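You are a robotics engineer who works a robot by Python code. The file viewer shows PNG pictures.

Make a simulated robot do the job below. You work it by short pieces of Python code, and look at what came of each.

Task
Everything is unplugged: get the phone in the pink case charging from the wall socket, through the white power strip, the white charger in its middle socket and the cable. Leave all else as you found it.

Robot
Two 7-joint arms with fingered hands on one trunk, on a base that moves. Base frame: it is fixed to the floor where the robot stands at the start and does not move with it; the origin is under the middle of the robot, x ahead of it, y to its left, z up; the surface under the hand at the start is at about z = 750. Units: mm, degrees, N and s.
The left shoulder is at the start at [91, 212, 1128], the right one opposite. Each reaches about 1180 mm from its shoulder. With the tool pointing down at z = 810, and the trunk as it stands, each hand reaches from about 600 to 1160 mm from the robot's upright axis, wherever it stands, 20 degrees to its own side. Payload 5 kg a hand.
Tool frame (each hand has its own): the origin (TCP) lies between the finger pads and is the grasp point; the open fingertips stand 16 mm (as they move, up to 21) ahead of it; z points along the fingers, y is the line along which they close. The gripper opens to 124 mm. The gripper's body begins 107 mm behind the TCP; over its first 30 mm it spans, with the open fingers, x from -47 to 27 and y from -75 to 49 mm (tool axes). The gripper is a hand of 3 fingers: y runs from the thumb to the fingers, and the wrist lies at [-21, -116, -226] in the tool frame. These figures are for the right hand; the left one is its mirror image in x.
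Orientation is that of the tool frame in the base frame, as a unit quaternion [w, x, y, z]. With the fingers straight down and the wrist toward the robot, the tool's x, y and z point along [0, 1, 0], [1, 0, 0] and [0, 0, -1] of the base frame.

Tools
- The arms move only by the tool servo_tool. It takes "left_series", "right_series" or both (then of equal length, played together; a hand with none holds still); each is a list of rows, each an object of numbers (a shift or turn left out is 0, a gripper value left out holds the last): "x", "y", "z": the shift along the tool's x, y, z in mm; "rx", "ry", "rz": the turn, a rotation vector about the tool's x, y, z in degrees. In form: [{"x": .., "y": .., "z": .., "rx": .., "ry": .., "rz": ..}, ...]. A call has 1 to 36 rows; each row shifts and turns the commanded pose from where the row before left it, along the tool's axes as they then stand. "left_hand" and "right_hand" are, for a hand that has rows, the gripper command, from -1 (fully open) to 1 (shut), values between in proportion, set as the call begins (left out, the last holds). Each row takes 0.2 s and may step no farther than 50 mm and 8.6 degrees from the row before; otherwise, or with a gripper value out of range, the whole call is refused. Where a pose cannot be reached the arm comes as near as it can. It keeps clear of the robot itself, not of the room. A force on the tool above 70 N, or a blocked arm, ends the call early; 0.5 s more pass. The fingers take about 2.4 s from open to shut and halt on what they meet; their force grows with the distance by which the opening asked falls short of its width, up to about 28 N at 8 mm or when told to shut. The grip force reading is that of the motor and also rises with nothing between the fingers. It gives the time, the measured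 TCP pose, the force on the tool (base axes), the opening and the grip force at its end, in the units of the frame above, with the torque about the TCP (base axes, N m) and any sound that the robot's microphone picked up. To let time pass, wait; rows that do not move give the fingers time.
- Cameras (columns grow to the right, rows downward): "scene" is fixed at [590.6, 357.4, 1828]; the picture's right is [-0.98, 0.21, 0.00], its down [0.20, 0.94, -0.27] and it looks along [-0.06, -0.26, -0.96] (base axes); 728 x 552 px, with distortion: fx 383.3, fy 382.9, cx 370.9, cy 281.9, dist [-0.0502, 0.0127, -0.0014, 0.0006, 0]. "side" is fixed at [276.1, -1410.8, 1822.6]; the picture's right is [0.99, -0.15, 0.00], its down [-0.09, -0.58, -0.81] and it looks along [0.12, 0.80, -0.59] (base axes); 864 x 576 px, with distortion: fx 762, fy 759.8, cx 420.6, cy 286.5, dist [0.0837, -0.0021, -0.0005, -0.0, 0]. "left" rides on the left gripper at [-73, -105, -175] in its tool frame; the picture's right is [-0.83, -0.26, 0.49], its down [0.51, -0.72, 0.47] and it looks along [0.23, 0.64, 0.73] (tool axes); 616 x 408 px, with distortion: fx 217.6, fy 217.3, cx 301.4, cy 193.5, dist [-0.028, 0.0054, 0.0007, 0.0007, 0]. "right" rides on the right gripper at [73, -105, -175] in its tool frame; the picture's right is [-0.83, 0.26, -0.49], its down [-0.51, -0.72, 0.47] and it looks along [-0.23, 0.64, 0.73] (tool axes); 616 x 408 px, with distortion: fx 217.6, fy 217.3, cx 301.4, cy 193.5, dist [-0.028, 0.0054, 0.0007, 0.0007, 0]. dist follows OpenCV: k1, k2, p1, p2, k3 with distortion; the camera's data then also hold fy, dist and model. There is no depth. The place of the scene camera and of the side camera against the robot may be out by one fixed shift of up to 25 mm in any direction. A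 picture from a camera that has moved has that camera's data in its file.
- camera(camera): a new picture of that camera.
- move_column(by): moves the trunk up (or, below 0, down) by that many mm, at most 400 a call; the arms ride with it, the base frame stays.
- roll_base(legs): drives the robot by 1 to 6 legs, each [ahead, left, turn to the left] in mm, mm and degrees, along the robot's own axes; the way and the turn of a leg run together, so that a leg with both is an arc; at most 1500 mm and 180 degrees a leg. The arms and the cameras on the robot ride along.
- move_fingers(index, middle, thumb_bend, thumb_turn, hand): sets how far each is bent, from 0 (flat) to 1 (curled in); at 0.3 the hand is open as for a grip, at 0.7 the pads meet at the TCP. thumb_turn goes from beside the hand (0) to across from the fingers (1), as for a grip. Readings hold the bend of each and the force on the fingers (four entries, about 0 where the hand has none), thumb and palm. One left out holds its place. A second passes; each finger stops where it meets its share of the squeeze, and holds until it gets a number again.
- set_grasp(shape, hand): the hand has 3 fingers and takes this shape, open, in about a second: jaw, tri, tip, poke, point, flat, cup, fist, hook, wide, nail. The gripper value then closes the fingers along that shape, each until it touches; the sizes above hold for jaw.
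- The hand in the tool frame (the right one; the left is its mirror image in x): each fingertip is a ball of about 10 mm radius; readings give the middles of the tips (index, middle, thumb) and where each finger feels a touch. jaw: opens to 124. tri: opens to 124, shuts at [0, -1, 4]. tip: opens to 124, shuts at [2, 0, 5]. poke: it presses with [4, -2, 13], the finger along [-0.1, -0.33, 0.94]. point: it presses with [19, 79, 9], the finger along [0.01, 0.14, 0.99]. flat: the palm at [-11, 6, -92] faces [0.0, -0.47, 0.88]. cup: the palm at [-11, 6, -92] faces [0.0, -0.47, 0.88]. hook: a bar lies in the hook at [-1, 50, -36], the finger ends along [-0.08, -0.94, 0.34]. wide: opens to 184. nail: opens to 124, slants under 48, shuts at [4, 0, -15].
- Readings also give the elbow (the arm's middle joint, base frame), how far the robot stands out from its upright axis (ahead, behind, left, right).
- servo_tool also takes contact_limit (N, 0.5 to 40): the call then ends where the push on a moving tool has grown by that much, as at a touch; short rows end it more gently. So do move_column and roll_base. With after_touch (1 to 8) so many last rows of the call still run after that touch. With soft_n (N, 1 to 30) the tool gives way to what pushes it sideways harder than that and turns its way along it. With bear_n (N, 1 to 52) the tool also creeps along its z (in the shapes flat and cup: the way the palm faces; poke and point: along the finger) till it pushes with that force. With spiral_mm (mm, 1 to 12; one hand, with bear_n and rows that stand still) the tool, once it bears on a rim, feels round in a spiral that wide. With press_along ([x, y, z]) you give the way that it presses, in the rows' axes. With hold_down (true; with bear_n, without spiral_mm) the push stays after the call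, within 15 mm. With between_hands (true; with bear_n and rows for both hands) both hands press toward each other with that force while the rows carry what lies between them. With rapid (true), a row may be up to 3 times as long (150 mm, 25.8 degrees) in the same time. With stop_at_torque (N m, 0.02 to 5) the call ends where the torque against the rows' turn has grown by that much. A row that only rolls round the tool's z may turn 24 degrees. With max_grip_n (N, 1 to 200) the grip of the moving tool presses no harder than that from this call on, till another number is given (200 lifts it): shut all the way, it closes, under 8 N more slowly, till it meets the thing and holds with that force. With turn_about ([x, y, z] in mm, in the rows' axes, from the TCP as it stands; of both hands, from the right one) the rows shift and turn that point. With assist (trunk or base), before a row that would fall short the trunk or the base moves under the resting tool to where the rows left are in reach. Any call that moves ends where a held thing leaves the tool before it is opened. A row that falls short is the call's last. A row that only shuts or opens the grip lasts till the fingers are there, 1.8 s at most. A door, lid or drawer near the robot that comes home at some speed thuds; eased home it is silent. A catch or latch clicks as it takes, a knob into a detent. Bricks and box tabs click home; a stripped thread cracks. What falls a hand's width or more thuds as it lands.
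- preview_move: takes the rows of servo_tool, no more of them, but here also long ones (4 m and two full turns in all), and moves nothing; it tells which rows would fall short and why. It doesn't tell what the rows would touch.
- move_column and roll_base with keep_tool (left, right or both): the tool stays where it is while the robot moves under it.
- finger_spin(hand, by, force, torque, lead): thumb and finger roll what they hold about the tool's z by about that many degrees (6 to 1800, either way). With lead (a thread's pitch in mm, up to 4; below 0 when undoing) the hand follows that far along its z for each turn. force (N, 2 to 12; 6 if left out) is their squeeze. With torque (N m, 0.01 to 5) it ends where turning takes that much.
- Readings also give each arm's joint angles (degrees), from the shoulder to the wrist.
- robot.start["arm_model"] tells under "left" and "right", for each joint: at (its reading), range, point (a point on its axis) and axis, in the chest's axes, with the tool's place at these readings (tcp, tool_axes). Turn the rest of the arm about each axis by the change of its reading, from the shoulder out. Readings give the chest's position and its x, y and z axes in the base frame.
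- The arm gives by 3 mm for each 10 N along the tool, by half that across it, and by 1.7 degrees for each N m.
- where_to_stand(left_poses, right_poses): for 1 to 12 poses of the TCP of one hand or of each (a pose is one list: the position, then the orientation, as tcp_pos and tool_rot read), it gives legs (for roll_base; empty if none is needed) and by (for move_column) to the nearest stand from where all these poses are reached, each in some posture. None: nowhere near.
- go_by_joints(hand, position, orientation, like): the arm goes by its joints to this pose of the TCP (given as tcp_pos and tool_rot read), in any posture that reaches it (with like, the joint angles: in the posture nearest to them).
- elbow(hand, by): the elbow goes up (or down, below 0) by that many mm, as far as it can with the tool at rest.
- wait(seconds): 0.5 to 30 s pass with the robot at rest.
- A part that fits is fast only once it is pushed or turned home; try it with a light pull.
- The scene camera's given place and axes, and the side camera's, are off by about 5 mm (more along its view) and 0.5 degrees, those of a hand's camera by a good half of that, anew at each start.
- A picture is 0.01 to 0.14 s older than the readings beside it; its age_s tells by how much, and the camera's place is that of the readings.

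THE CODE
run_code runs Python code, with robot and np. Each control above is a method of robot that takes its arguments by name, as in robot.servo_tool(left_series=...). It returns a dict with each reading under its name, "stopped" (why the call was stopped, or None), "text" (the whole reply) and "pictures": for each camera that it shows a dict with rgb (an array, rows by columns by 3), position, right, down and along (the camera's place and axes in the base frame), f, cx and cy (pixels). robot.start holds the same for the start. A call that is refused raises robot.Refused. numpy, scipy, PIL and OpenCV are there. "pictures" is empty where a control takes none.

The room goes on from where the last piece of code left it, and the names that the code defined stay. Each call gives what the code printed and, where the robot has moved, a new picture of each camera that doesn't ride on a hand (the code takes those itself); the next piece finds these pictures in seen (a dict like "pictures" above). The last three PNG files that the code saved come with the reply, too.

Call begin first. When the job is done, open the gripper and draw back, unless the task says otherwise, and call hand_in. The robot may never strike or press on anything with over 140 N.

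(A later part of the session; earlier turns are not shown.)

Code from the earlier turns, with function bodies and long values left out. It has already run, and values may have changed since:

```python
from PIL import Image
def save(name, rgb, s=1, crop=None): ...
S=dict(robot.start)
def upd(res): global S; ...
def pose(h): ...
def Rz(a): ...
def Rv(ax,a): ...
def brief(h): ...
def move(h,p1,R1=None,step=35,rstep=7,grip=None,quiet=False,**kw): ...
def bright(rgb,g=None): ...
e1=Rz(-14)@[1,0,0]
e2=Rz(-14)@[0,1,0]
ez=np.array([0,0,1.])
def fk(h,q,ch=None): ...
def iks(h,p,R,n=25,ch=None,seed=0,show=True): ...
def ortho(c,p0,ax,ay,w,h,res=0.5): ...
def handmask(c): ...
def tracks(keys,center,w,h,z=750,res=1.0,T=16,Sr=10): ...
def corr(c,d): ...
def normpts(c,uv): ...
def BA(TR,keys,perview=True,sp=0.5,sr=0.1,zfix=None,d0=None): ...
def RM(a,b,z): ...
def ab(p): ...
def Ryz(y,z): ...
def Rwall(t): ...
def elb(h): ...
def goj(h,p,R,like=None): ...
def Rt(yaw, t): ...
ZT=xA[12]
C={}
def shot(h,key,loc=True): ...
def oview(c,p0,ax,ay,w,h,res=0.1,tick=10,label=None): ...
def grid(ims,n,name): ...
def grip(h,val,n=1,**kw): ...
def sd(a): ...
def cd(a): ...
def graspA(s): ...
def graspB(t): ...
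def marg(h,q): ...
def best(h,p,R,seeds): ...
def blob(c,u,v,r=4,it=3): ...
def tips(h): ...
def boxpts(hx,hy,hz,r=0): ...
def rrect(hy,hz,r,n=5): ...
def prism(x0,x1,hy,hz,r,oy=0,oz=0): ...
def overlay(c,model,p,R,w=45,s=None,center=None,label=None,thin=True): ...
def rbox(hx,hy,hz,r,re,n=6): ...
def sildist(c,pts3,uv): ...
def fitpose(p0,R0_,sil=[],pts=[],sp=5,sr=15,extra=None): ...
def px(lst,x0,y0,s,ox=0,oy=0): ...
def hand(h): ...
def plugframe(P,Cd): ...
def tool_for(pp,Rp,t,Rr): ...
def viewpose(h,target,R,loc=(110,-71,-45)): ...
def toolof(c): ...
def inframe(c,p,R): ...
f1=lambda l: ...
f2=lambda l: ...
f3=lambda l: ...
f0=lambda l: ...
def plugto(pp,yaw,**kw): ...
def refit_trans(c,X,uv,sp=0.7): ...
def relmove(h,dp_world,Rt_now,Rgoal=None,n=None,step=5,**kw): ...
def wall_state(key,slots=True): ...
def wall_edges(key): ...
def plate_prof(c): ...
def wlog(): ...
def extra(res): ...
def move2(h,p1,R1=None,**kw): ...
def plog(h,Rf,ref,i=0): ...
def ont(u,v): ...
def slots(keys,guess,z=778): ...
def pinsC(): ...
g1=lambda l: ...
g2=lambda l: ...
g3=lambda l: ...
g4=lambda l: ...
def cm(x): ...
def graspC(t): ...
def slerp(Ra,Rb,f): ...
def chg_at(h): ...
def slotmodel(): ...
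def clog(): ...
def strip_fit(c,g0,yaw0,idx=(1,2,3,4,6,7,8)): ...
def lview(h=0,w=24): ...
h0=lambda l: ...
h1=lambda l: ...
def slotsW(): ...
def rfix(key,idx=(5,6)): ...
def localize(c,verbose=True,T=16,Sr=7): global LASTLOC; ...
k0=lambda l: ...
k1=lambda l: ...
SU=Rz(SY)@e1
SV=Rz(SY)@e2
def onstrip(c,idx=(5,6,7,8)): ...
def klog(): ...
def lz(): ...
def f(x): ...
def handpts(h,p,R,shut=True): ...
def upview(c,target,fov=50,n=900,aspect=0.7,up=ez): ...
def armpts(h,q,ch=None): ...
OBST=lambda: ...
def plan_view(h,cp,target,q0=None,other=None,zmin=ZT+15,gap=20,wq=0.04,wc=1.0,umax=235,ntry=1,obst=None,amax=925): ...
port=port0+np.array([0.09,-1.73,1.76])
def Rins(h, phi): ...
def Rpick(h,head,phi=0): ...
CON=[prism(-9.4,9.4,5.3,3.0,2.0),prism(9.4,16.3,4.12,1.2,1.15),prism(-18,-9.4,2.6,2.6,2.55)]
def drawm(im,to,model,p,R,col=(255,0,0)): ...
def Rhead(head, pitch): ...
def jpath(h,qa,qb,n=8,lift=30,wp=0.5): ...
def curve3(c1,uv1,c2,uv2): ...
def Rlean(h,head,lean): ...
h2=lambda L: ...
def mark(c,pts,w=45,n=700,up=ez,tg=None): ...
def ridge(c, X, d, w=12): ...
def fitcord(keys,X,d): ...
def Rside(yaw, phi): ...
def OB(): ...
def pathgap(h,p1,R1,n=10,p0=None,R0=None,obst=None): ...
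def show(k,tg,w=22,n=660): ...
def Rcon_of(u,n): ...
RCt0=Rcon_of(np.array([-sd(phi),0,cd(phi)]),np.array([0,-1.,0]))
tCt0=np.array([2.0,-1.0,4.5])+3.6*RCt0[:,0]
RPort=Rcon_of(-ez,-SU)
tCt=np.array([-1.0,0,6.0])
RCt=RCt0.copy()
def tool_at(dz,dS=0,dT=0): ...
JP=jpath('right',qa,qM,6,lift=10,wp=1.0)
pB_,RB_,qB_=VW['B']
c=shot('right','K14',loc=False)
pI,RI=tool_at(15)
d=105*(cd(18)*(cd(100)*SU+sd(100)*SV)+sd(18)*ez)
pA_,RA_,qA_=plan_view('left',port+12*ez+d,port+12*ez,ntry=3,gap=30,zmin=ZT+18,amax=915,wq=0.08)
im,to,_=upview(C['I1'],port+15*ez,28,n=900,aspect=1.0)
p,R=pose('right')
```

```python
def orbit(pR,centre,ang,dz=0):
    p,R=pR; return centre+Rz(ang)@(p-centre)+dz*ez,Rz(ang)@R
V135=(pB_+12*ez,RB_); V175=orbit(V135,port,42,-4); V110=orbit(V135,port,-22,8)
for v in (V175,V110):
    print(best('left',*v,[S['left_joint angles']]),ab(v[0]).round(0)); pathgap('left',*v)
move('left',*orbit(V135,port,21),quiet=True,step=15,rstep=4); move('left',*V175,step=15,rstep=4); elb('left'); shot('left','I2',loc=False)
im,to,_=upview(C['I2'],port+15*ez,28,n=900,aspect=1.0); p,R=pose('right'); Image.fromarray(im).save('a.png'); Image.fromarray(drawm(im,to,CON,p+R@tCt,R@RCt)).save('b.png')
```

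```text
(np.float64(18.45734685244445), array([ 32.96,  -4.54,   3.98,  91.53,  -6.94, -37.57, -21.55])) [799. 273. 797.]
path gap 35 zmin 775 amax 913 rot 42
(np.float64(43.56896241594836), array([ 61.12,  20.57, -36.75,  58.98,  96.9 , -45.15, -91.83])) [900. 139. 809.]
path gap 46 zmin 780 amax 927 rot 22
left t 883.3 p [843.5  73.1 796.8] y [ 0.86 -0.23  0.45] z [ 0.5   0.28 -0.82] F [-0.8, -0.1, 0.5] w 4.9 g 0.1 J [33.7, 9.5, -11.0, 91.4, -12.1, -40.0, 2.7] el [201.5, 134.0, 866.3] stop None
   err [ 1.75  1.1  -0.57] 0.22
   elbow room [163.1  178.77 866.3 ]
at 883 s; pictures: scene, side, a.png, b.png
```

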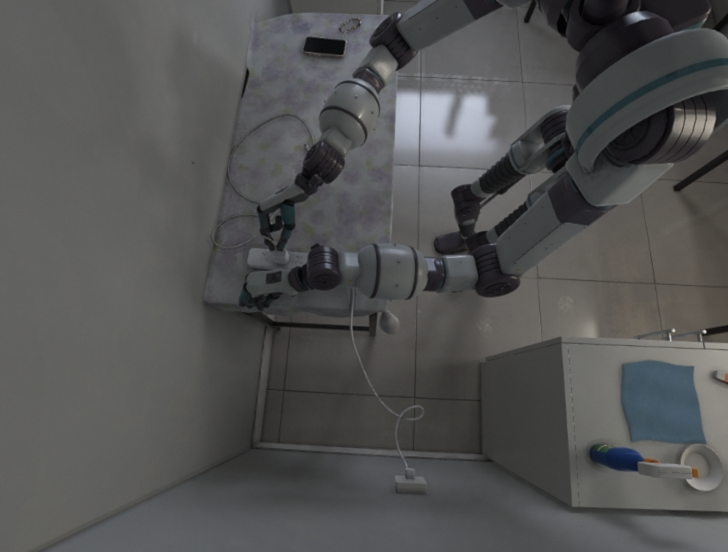

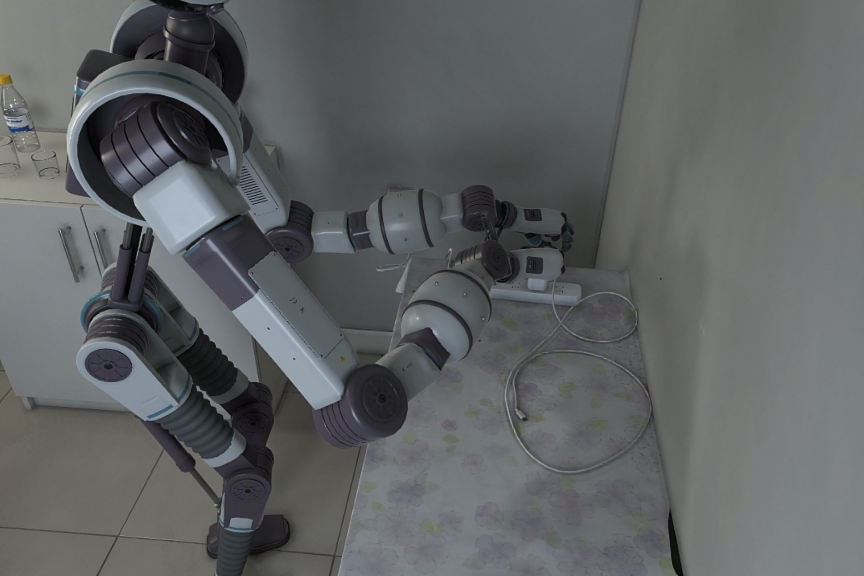

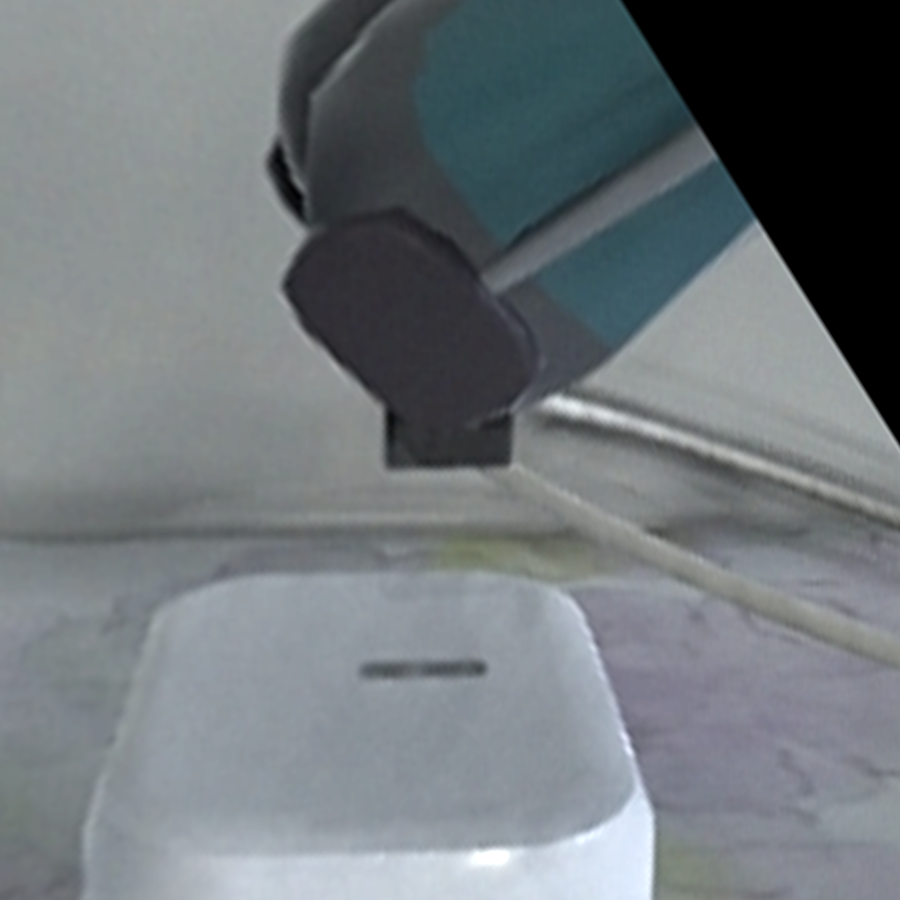

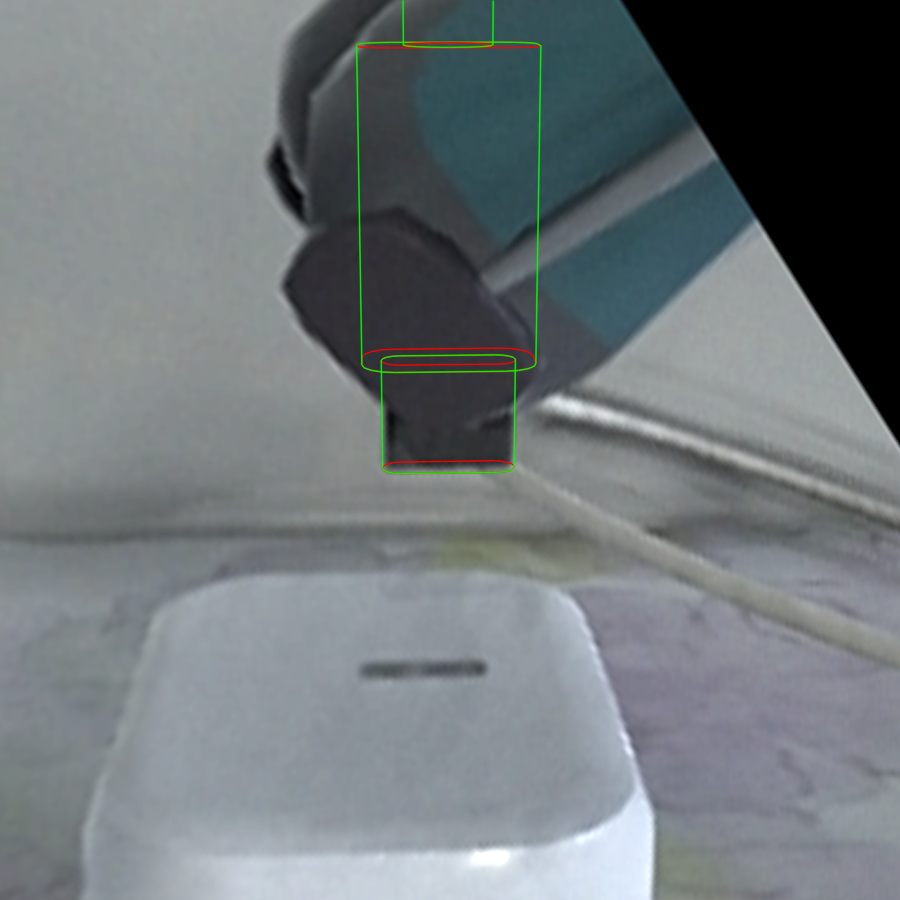

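```python
grip('right',1.0,4,max_grip_n=20); print(S['right_finger forces'],S['right_touch'],S['right_fingertips'])
shot('left','I2',loc=False)
move('left',*orbit(V135,port,21),quiet=True,step=15,rstep=4); move('left',*V135,quiet=True,step=15,rstep=4); shot('left','I1',loc=False)
V105=orbit(V135,port,-27,8); V105=(V105[0]+12*e2-6*e1,V105[1]); pathgap('left',*V105)
move('left',*V105,step=12,rstep=4,contact_limit=5); shot('left','I3',loc=False)
TG=port+13*ez
def sv(k,w=18,n=720): return upview(C[k],TG,w,n=n,aspect=1.0)
grid([sv(k)[0] for k in ['I1','I2','I3']],2,'a.png'); print([((C[k]['position']-port)@np.c_[SU,SV,ez]).round(0) for k in ['I1','I2','I3']])
```

```text
[0.4, 0.0, 0.1, 0.1, 0.0, 0.0] [[1.5, 5.4, -12.2], None, None] [[6.3, -1.2, 1.0], [-13.0, -2.0, -71.5], [-6.8, -2.2, -0.3]]
path gap 44 zmin 779 amax 921 rot 27
left t 891.2 p [900.6 -82.3 810.5] y [ 0.08 -0.89  0.45] z [ 0.44 -0.37 -0.82] F [0.3, 0.3, -1.1] w 4.9 g 0.1 J [67.0, 24.8, -50.8, 56.3, 114.8, -43.8, -100.6] el [392.4, 237.8, 1030.9] stop None
   err [-0.77  1.16  1.13] 0.47
[array([-68.,  67.,  49.]), array([-97.,   5.,  45.]), array([-37., 102.,  55.])]
at 891 s; pictures: scene, side, a.png
```

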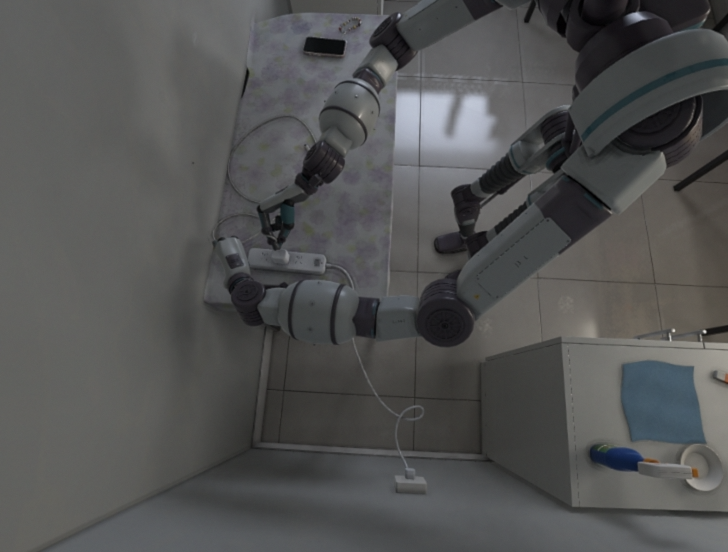

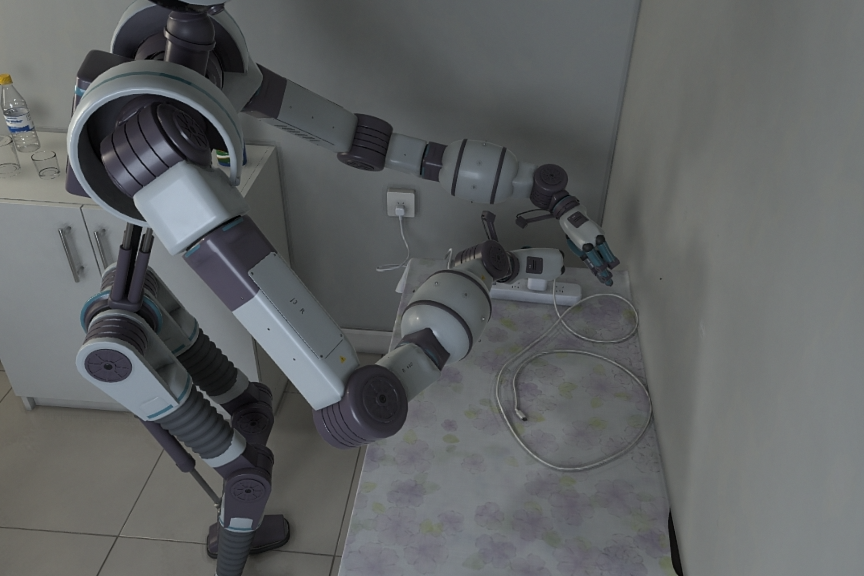

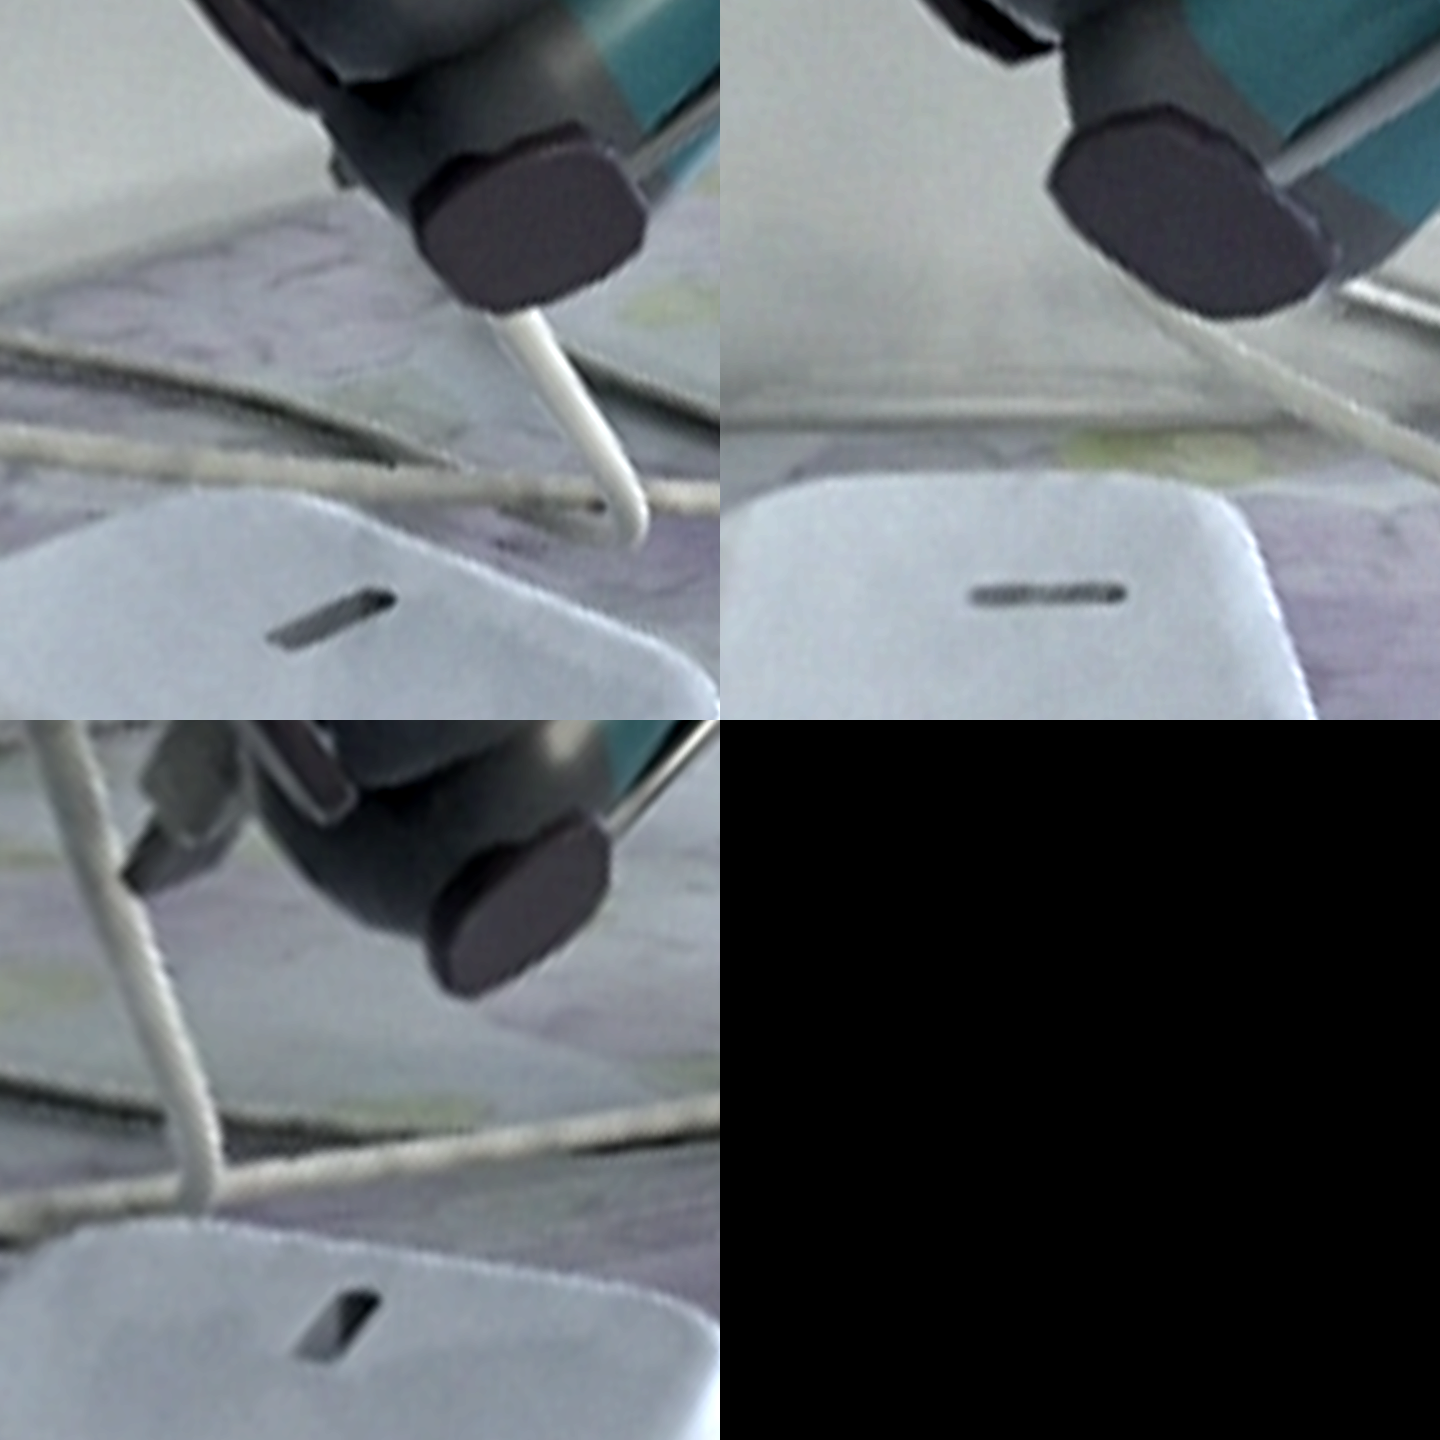

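```python
c=shot('left','I4',loc=False); im,to,_=upview(c,port+45*ez,55,n=1000,aspect=1.0); Image.fromarray(im).save('a.png')
c=shot('right','I5',loc=False); save('b.png',bright(c['rgb']),2)
print(S['right_finger forces'],S['right_touch'],S['right_fingertips'],S['right_bend'])
```

```text
[0.5, 0.0, 0.0, 0.1, 0.1, 0.1] [[0.6, 3.6, -12.7], None, None] [[5.5, -2.1, 1.6], [-13.0, -2.0, -71.5], [-7.2, -1.6, 0.0]] [0.73, 1.0, 0.73, 1.0]
at 891 s; pictures: a.png, b.png
```

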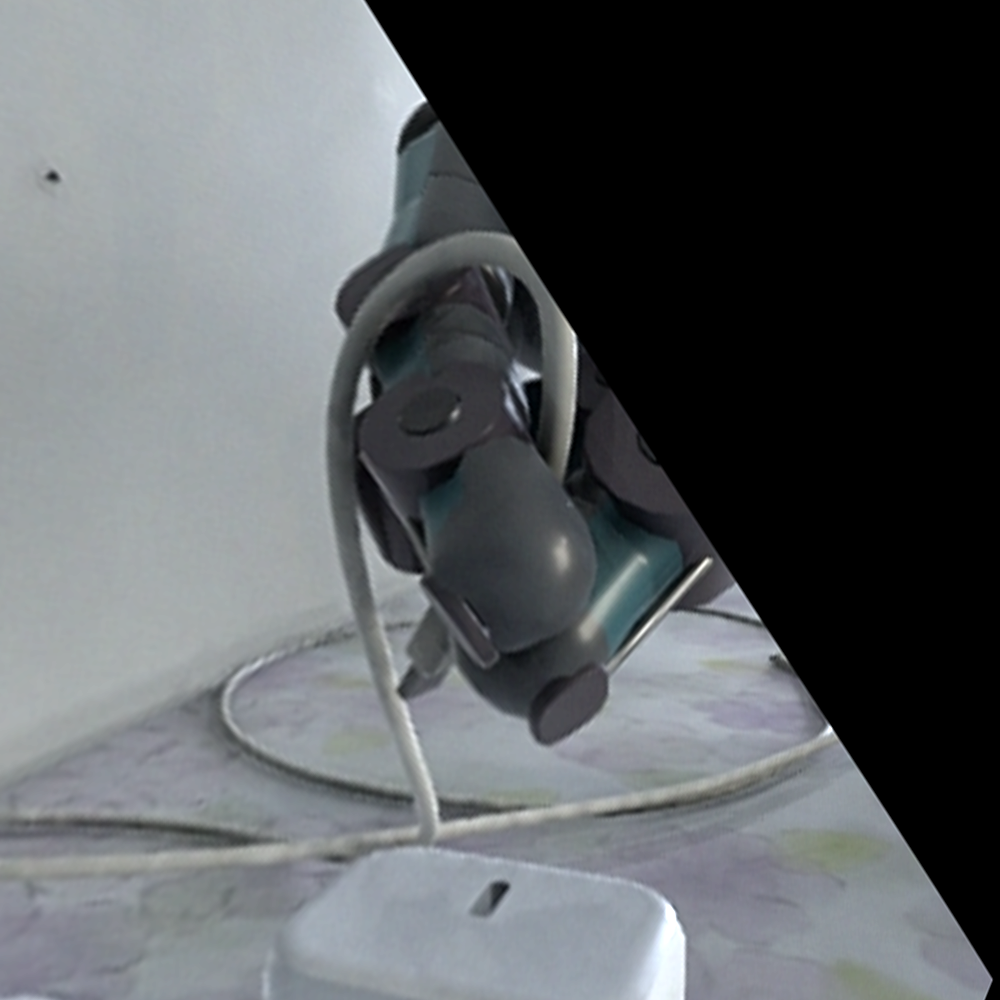

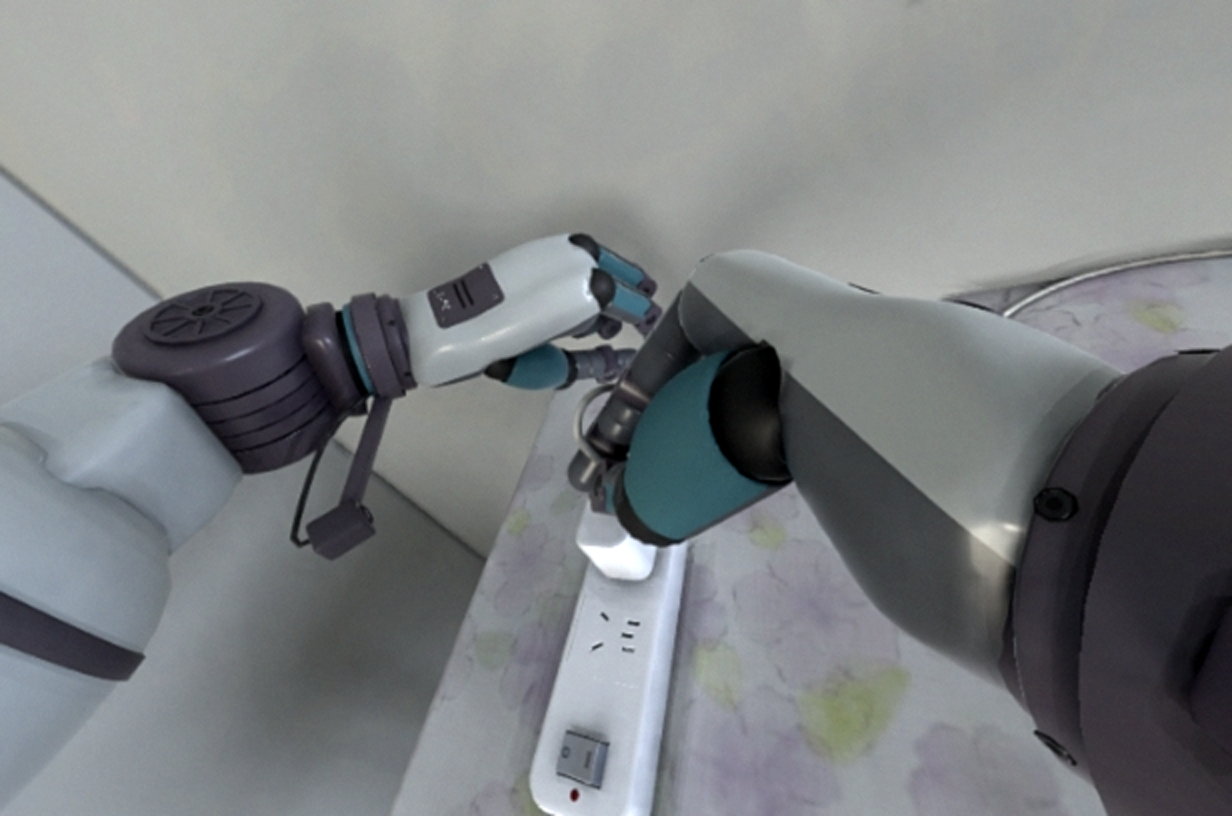

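```python
p,R=pose('left'); move('left',p+60*ez+60*e2-40*e1,R,quiet=True)
p,R=pose('right'); move('right',p+70*ez,R,step=8,quiet=True); move('right',RM(700,0,1000),R,step=8); print(S['right_finger forces'],S['right_touch'])
def Lside(yaw,phi): return Rz(yaw)@Rv(e1,-phi)@Rt(-14,0)
pL=RM(740,130,930); RL=Lside(0,55); print(best('left',pL,RL,[S['left_joint angles'],[60,50,-70,110,-10,40,-100],[60,50,-70,110,60,-40,-100]])); pathgap('left',pL,RL)
o=iks('left',RM(730,10,920),RL,n=12,show=False)
for m,q,el,wr,i in o[:6]: print('   ',i,'m %.0f'%m,q.round(0),'el',ab(el).round(0),'wr',ab(wr).round(0))
print(S['left_joint angles'])
```

```text
right t 898.6 p [ 680.8 -170.8 1000.7] y [ 0.95 -0.32  0.  ] z [ 0.26  0.77 -0.57] F [-0.3, 0.2, -0.6] w 0.1 g 8.4 J [55.3, 46.5, -53.8, 122.8, 18.1, -50.0, 110.8] el [271.5, -687.3, 1045.0] stop None
   err [ 1.59 -1.45  0.7 ] 0.16
[0.1, 0.0, 0.1, 0.1, 0.0, 0.0] [[1.0, 4.0, -12.4], None, None]
(np.float64(53.808090130922864), array([ 66.56,  48.13, -61.26,  90.19, 107.47, -32.77,  15.42]))
path gap 64 zmin 850 amax 879 rot 92
    0 m 47 [ 52.  34. -43.  97.  76. -42.  34.] el [207. 375. 987.] wr [ 614.  207. 1032.]
    11 m 47 [ 54.  36. -47.  97.  77. -39.  35.] el [ 211.  387. 1000.] wr [ 614.  207. 1032.]
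    10 m 36 [ 39.  13. -14.  97.  61. -66.  23.] el [195. 218. 889.] wr [ 614.  207. 1032.]
    8 m 32 [  81.   45.  -85.   97.  -87.   16. -140.] el [ 265.  456. 1144.] wr [ 614.  207. 1032.]
    7 m 29 [  61.   40.  -57.   97.  -99.   33. -143.] el [ 223.  416. 1040.] wr [ 614.  207. 1032.]
    5 m 27 [  54.   36.  -46.   97. -103.   40. -145.] el [210. 385. 997.] wr [ 614.  207. 1032.]
[66.6, 34.6, -50.4, 67.5, 115.5, -45.1, -94.2]
at 899 s; pictures: scene, side
```

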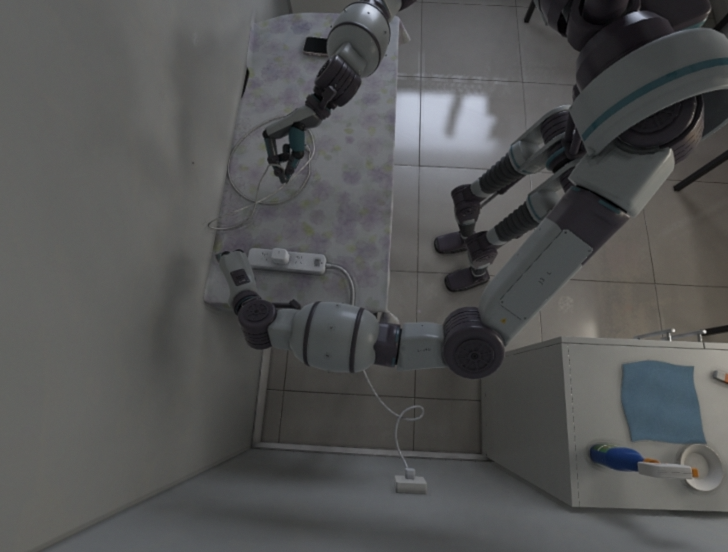

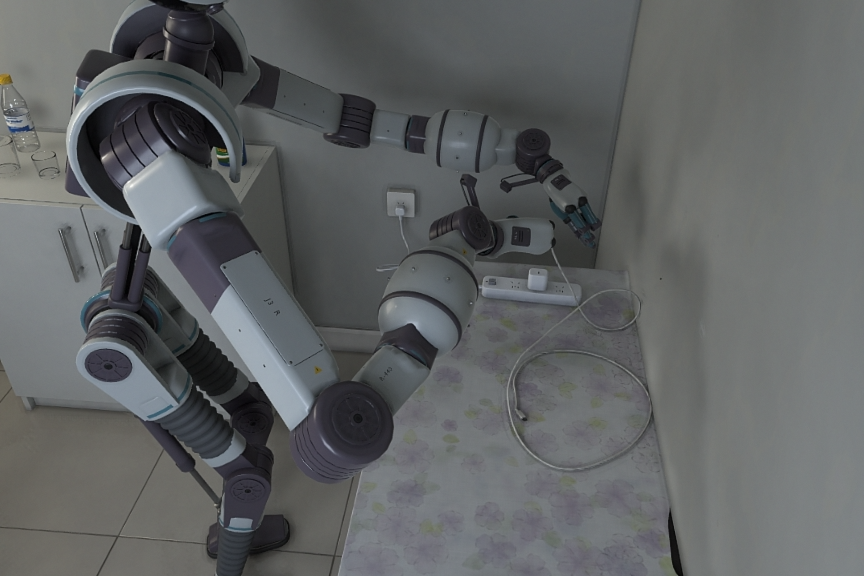

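```python
import inspect
r=robot.wait(seconds=0.5); print(r['text'])
```

```text
clock: 899.1
left_tcp_pos: [875.0, -16.5, 871.7]
left_tool_rot: [0.216, 0.948, 0.092, 0.213]
left_ft_force: [0.2, -0.9, -0.2]
left_mean force: [-0.31, -0.39, 0.17]
left_moment: [0.01, 0.01, 0.01]
left_width: 4.9
left_gripper_force: 0.1
left_shape: tip
left_bend: [0.66, 0.93, 0.69, 1.0]
left_finger forces: [0.0, 0.1, 0.0, 0.0, 0.1, 0.0]
left_fingertips: [[-2.7, 12.9, 4.9], [13.0, -4.9, -57.2], [0.1, -14.1, 4.1]]
left_joint angles: [66.6, 34.6, -50.5, 67.6, 115.4, -45.1, -94.2]
left_elbow: [366.5, 314.4, 1054.0]
right_tcp_pos: [681.0, -170.4, 1000.8]
right_tool_rot: [-0.269, 0.721, 0.517, 0.374]
right_ft_force: [0.9, -0.3, -0.7]
right_mean force: [0.34, 0.12, 0.08]
right_moment: [0.02, 0.01, -0.01]
right_width: 0.1
right_gripper_force: 9.0
right_shape: tip
right_bend: [0.73, 1.0, 0.73, 1.0]
right_finger forces: [0.0, 0.1, 0.0, 0.1, 0.0, 0.0]
right_fingertips: [[5.5, -2.1, 1.6], [-13.0, -2.0, -71.5], [-7.2, -1.6, 0.0]]
right_joint angles: [55.3, 46.4, -53.8, 122.8, 18.2, -49.9, 110.8]
right_elbow: [271.5, -687.3, 1045.0]
trunk travel left (down, up): [-501.0, 62.0]
robot x, y, heading: [-0.4, -147.0, -0.1]
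stands out: [896.0, 260.0, 554.0, 630.0]
chest position: [29.1, -147.6, 1322.4]
chest axes: [[0.9444, 0.0, -0.3289], [0.0001, 1.0, 0.0], [0.3289, -0.0001, 0.9444]]
at 899 s; pictures: scene, side
```

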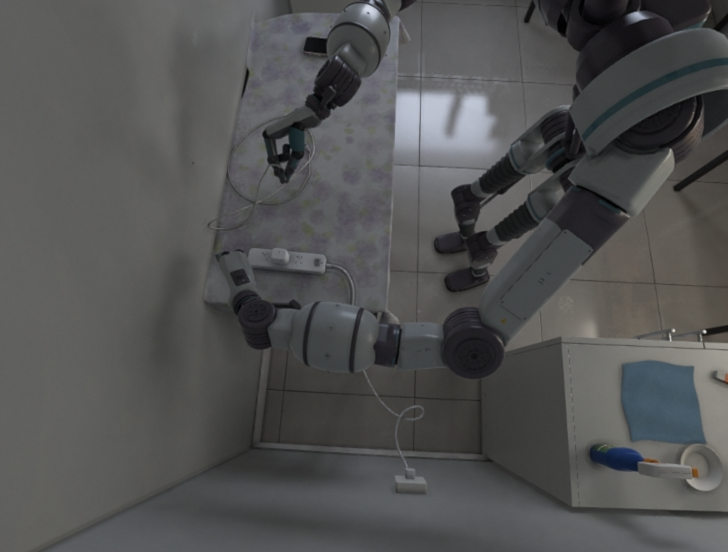

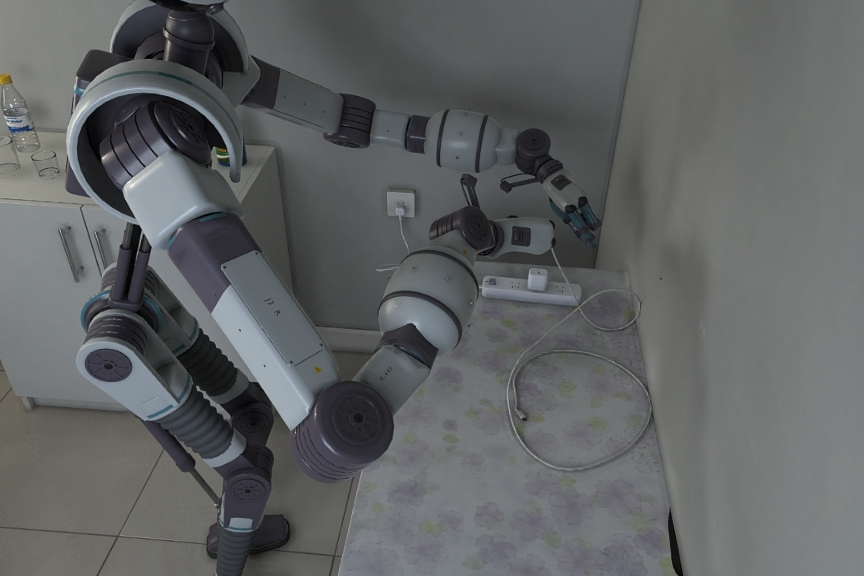

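```python
import types
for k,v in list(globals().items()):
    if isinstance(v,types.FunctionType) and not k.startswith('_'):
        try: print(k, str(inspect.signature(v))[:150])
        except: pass
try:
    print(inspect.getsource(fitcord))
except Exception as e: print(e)
c=shot('right','n0r',loc=False); save('a.png',c['rgb'],2)
c=shot('left','n0l',loc=False); save('b.png',c['rgb'],2)
```

```text
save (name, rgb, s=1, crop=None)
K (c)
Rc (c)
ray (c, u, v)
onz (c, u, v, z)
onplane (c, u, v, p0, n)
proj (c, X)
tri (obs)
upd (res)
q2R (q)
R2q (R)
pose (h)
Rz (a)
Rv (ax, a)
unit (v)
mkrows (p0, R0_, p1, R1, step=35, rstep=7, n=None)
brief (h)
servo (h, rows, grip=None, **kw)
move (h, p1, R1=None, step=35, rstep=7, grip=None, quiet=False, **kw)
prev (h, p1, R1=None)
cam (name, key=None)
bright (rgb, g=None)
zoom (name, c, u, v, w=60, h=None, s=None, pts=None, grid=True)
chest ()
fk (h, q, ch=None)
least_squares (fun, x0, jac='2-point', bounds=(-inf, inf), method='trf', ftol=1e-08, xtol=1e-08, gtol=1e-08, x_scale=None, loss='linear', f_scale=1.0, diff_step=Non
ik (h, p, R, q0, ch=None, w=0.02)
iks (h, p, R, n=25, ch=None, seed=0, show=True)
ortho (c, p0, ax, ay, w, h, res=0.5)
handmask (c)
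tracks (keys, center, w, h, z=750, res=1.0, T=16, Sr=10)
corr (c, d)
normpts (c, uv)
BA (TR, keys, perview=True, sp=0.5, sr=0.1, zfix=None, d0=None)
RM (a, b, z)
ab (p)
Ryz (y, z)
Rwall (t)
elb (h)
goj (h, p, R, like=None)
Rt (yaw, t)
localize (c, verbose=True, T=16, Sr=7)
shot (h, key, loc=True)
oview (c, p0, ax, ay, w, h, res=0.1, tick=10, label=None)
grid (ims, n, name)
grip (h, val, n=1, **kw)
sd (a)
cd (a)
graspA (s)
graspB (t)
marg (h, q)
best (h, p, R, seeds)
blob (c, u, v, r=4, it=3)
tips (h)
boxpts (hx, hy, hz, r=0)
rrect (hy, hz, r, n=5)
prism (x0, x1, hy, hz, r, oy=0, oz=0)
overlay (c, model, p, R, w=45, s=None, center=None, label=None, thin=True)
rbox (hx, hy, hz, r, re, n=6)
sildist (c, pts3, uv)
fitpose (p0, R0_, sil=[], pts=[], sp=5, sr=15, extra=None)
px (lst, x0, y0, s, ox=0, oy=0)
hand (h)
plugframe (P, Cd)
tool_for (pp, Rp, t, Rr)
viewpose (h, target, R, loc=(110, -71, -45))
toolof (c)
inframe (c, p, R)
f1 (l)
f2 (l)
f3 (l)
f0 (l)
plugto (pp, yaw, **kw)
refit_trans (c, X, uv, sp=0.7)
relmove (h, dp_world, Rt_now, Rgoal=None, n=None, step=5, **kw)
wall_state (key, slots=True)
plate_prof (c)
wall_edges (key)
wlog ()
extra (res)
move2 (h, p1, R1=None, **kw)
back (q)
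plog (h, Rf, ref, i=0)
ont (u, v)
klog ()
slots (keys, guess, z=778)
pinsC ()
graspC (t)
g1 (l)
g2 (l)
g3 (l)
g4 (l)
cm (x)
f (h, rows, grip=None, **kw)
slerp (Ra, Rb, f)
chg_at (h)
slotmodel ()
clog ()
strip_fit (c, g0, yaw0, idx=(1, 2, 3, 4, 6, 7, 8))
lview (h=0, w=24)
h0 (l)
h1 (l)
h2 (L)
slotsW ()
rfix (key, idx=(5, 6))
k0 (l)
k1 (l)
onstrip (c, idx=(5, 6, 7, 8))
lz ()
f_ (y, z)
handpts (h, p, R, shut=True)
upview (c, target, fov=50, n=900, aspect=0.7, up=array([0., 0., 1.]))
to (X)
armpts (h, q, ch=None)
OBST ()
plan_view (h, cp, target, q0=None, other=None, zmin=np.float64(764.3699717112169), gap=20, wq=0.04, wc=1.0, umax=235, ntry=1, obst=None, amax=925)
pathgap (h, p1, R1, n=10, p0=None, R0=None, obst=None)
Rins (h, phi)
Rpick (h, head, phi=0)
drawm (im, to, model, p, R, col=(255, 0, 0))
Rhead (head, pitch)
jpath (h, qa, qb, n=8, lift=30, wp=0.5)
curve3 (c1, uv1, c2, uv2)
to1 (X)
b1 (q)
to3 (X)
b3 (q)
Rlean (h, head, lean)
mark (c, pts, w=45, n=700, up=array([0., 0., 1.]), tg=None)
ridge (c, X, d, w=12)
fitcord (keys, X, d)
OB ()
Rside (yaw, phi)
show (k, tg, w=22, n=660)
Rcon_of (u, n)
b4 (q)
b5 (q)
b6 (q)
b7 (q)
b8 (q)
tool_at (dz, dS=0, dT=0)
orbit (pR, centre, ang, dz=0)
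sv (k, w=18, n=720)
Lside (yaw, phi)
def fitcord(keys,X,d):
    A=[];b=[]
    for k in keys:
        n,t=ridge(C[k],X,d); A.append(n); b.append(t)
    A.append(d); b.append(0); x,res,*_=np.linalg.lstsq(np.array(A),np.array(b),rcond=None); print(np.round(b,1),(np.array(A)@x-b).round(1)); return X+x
at 899 s; pictures: a.png, b.png
```

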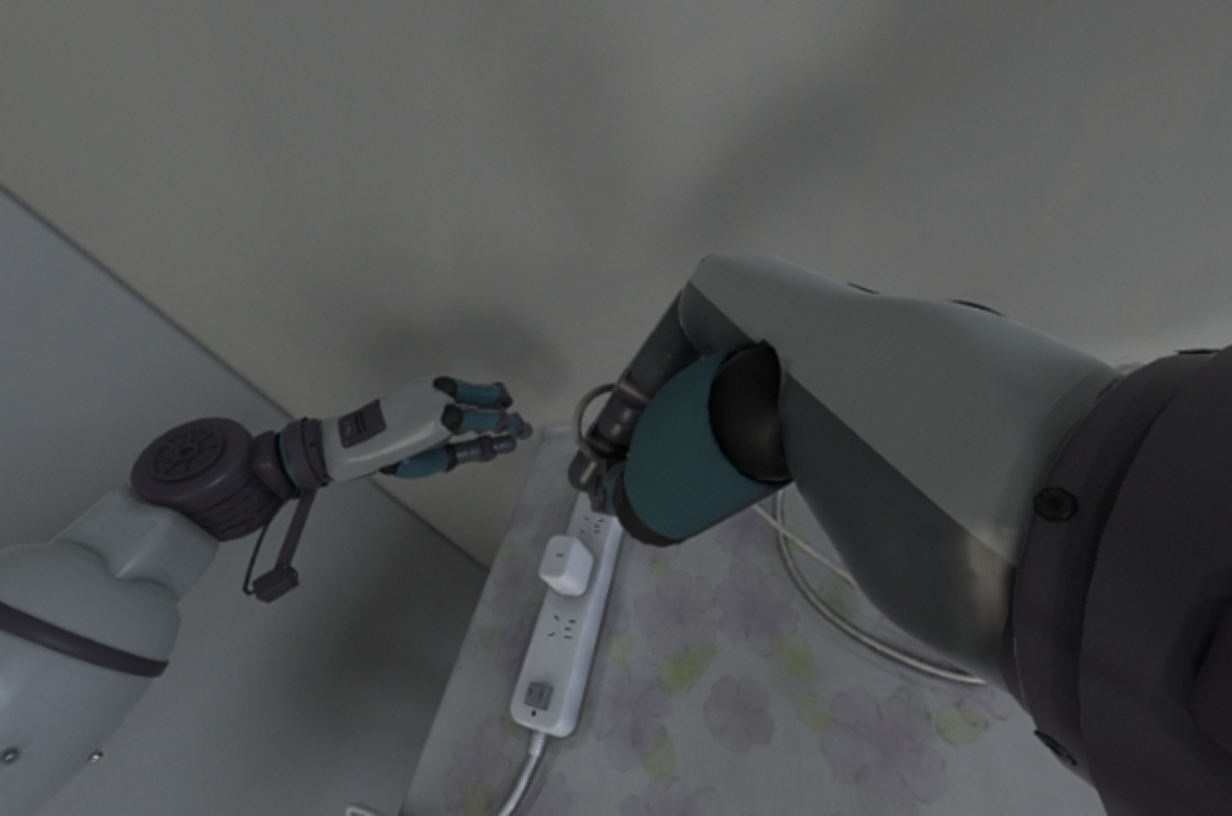

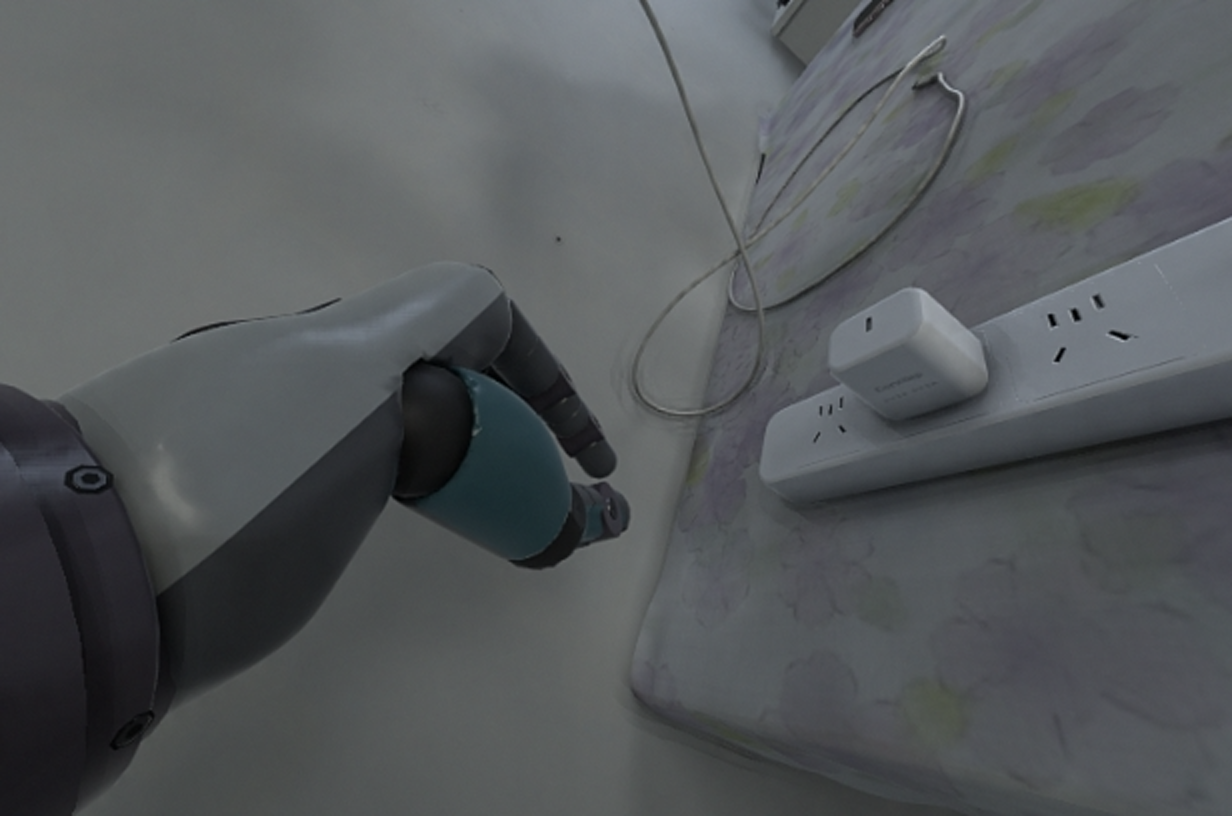

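```python
print(tCt0,RCt0,tCt,RCt,RPort,port,ab(port),SU,SV)
```

```text
[-0.95 -1.    6.56] [[-0.82 -0.57  0.  ]
 [ 0.   -0.   -1.  ]
 [ 0.57 -0.82  0.  ]] [-1.  0.  6.] [[-0.82 -0.57  0.  ]
 [ 0.   -0.   -1.  ]
 [ 0.57 -0.82  0.  ]] [[-0.   -0.32 -0.95]
 [-0.   -0.95  0.32]
 [-1.    0.    0.  ]] [750.4  -57.78 821.94] [742.09 125.48 821.94] [ 0.95 -0.32  0.  ] [0.32 0.95 0.  ]
at 899 s; pictures: none, as the robot has not moved
```

```python
RL=Lside(0,55); print(RL)
pathgap('left',RM(760,140,930),RL)
move('left',RM(760,140,930),RL,contact_limit=None) if False else move('left',RM(760,140,930),RL)
robot.wait(seconds=1)
c=shot('left','p1',loc=False); save('a.png',bright(c['rgb']),2)
```

```text
[[ 0.14  0.97 -0.2 ]
 [ 0.56 -0.24 -0.79]
 [-0.82  0.   -0.57]]
path gap 71 zmin 850 amax 879 rot 92
left t 902.4 p [773.9 -46.3 929.4] y [ 0.97 -0.24 -0.  ] z [-0.2  -0.79 -0.58] F [-0.7, -0.1, -0.5] w 4.9 g 0.0 J [75.9, 48.7, -73.3, 86.1, 119.6, -28.9, 8.2] el [337.4, 399.5, 1134.3] stop None
   err [ 2.61  1.72 -0.6 ] 0.3
at 903 s; pictures: scene, side, a.png
```

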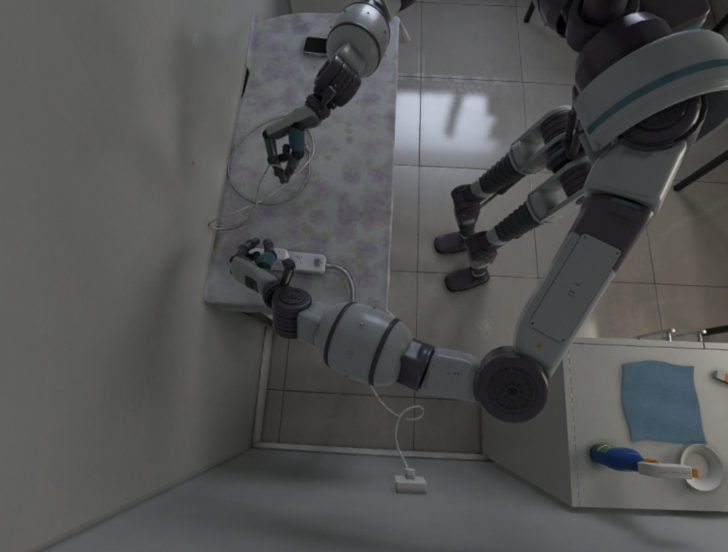

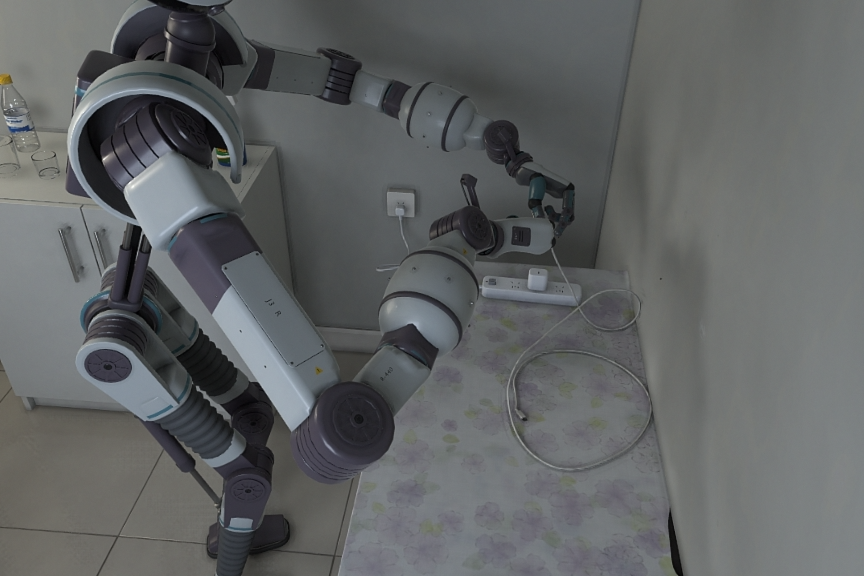

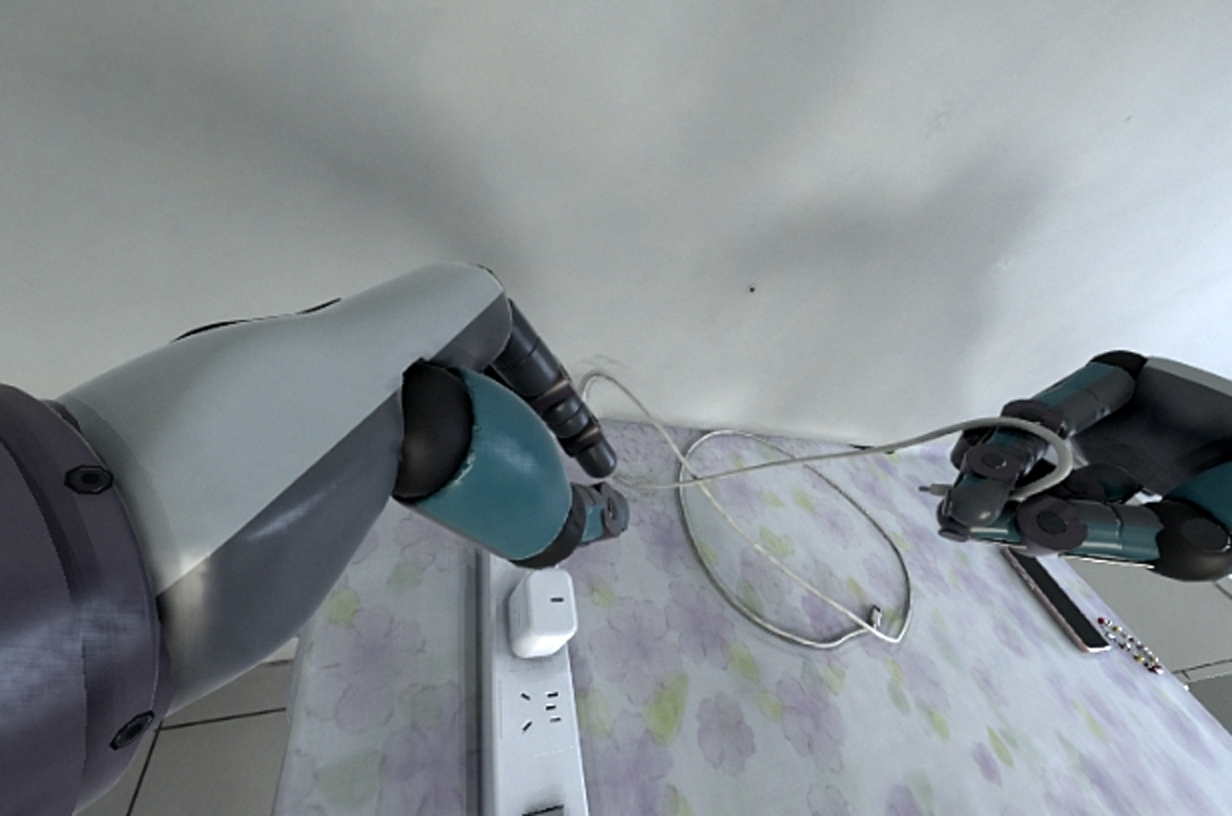

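```python
for key,p,R in [('p2',RM(830,130,930),Lside(-15,55)),('p3',RM(740,140,880),Lside(5,70))]:
    g=pathgap('left',p,R)
    if g>15:
        move('left',p,R); robot.wait(seconds=0.6); shot('left',key,loc=False)
save('a.png',bright(C['p2']['rgb']),2); save('b.png',bright(C['p3']['rgb']),2)
```

```text
path gap 78 zmin 907 amax 905 rot 15
left t 905.2 p [836.7 -76.1 927.7] y [ 0.88 -0.48  0.  ] z [-0.39 -0.72 -0.57] F [-0.6, -0.3, -0.2] w 4.9 g 0.0 J [78.9, 33.0, -66.9, 59.7, 127.9, -53.4, -12.6] el [417.2, 296.4, 1117.7] stop None
   err [-0.1  -1.44 -2.3 ] 0.33
path gap 27 zmin 855 amax 905 rot 25
left t 907.7 p [751.1 -41.2 881.9] y [ 0.99 -0.16 -0.  ] z [-0.15 -0.93 -0.34] F [-0.3, 0.1, -0.1] w 4.8 g 0.0 J [58.2, 45.8, -58.0, 82.8, 136.8, -29.1, -8.6] el [286.8, 383.8, 1048.4] stop None
   err [-0.79  1.98  1.9 ] 0.16
at 908 s; pictures: scene, side, a.png, b.png
```

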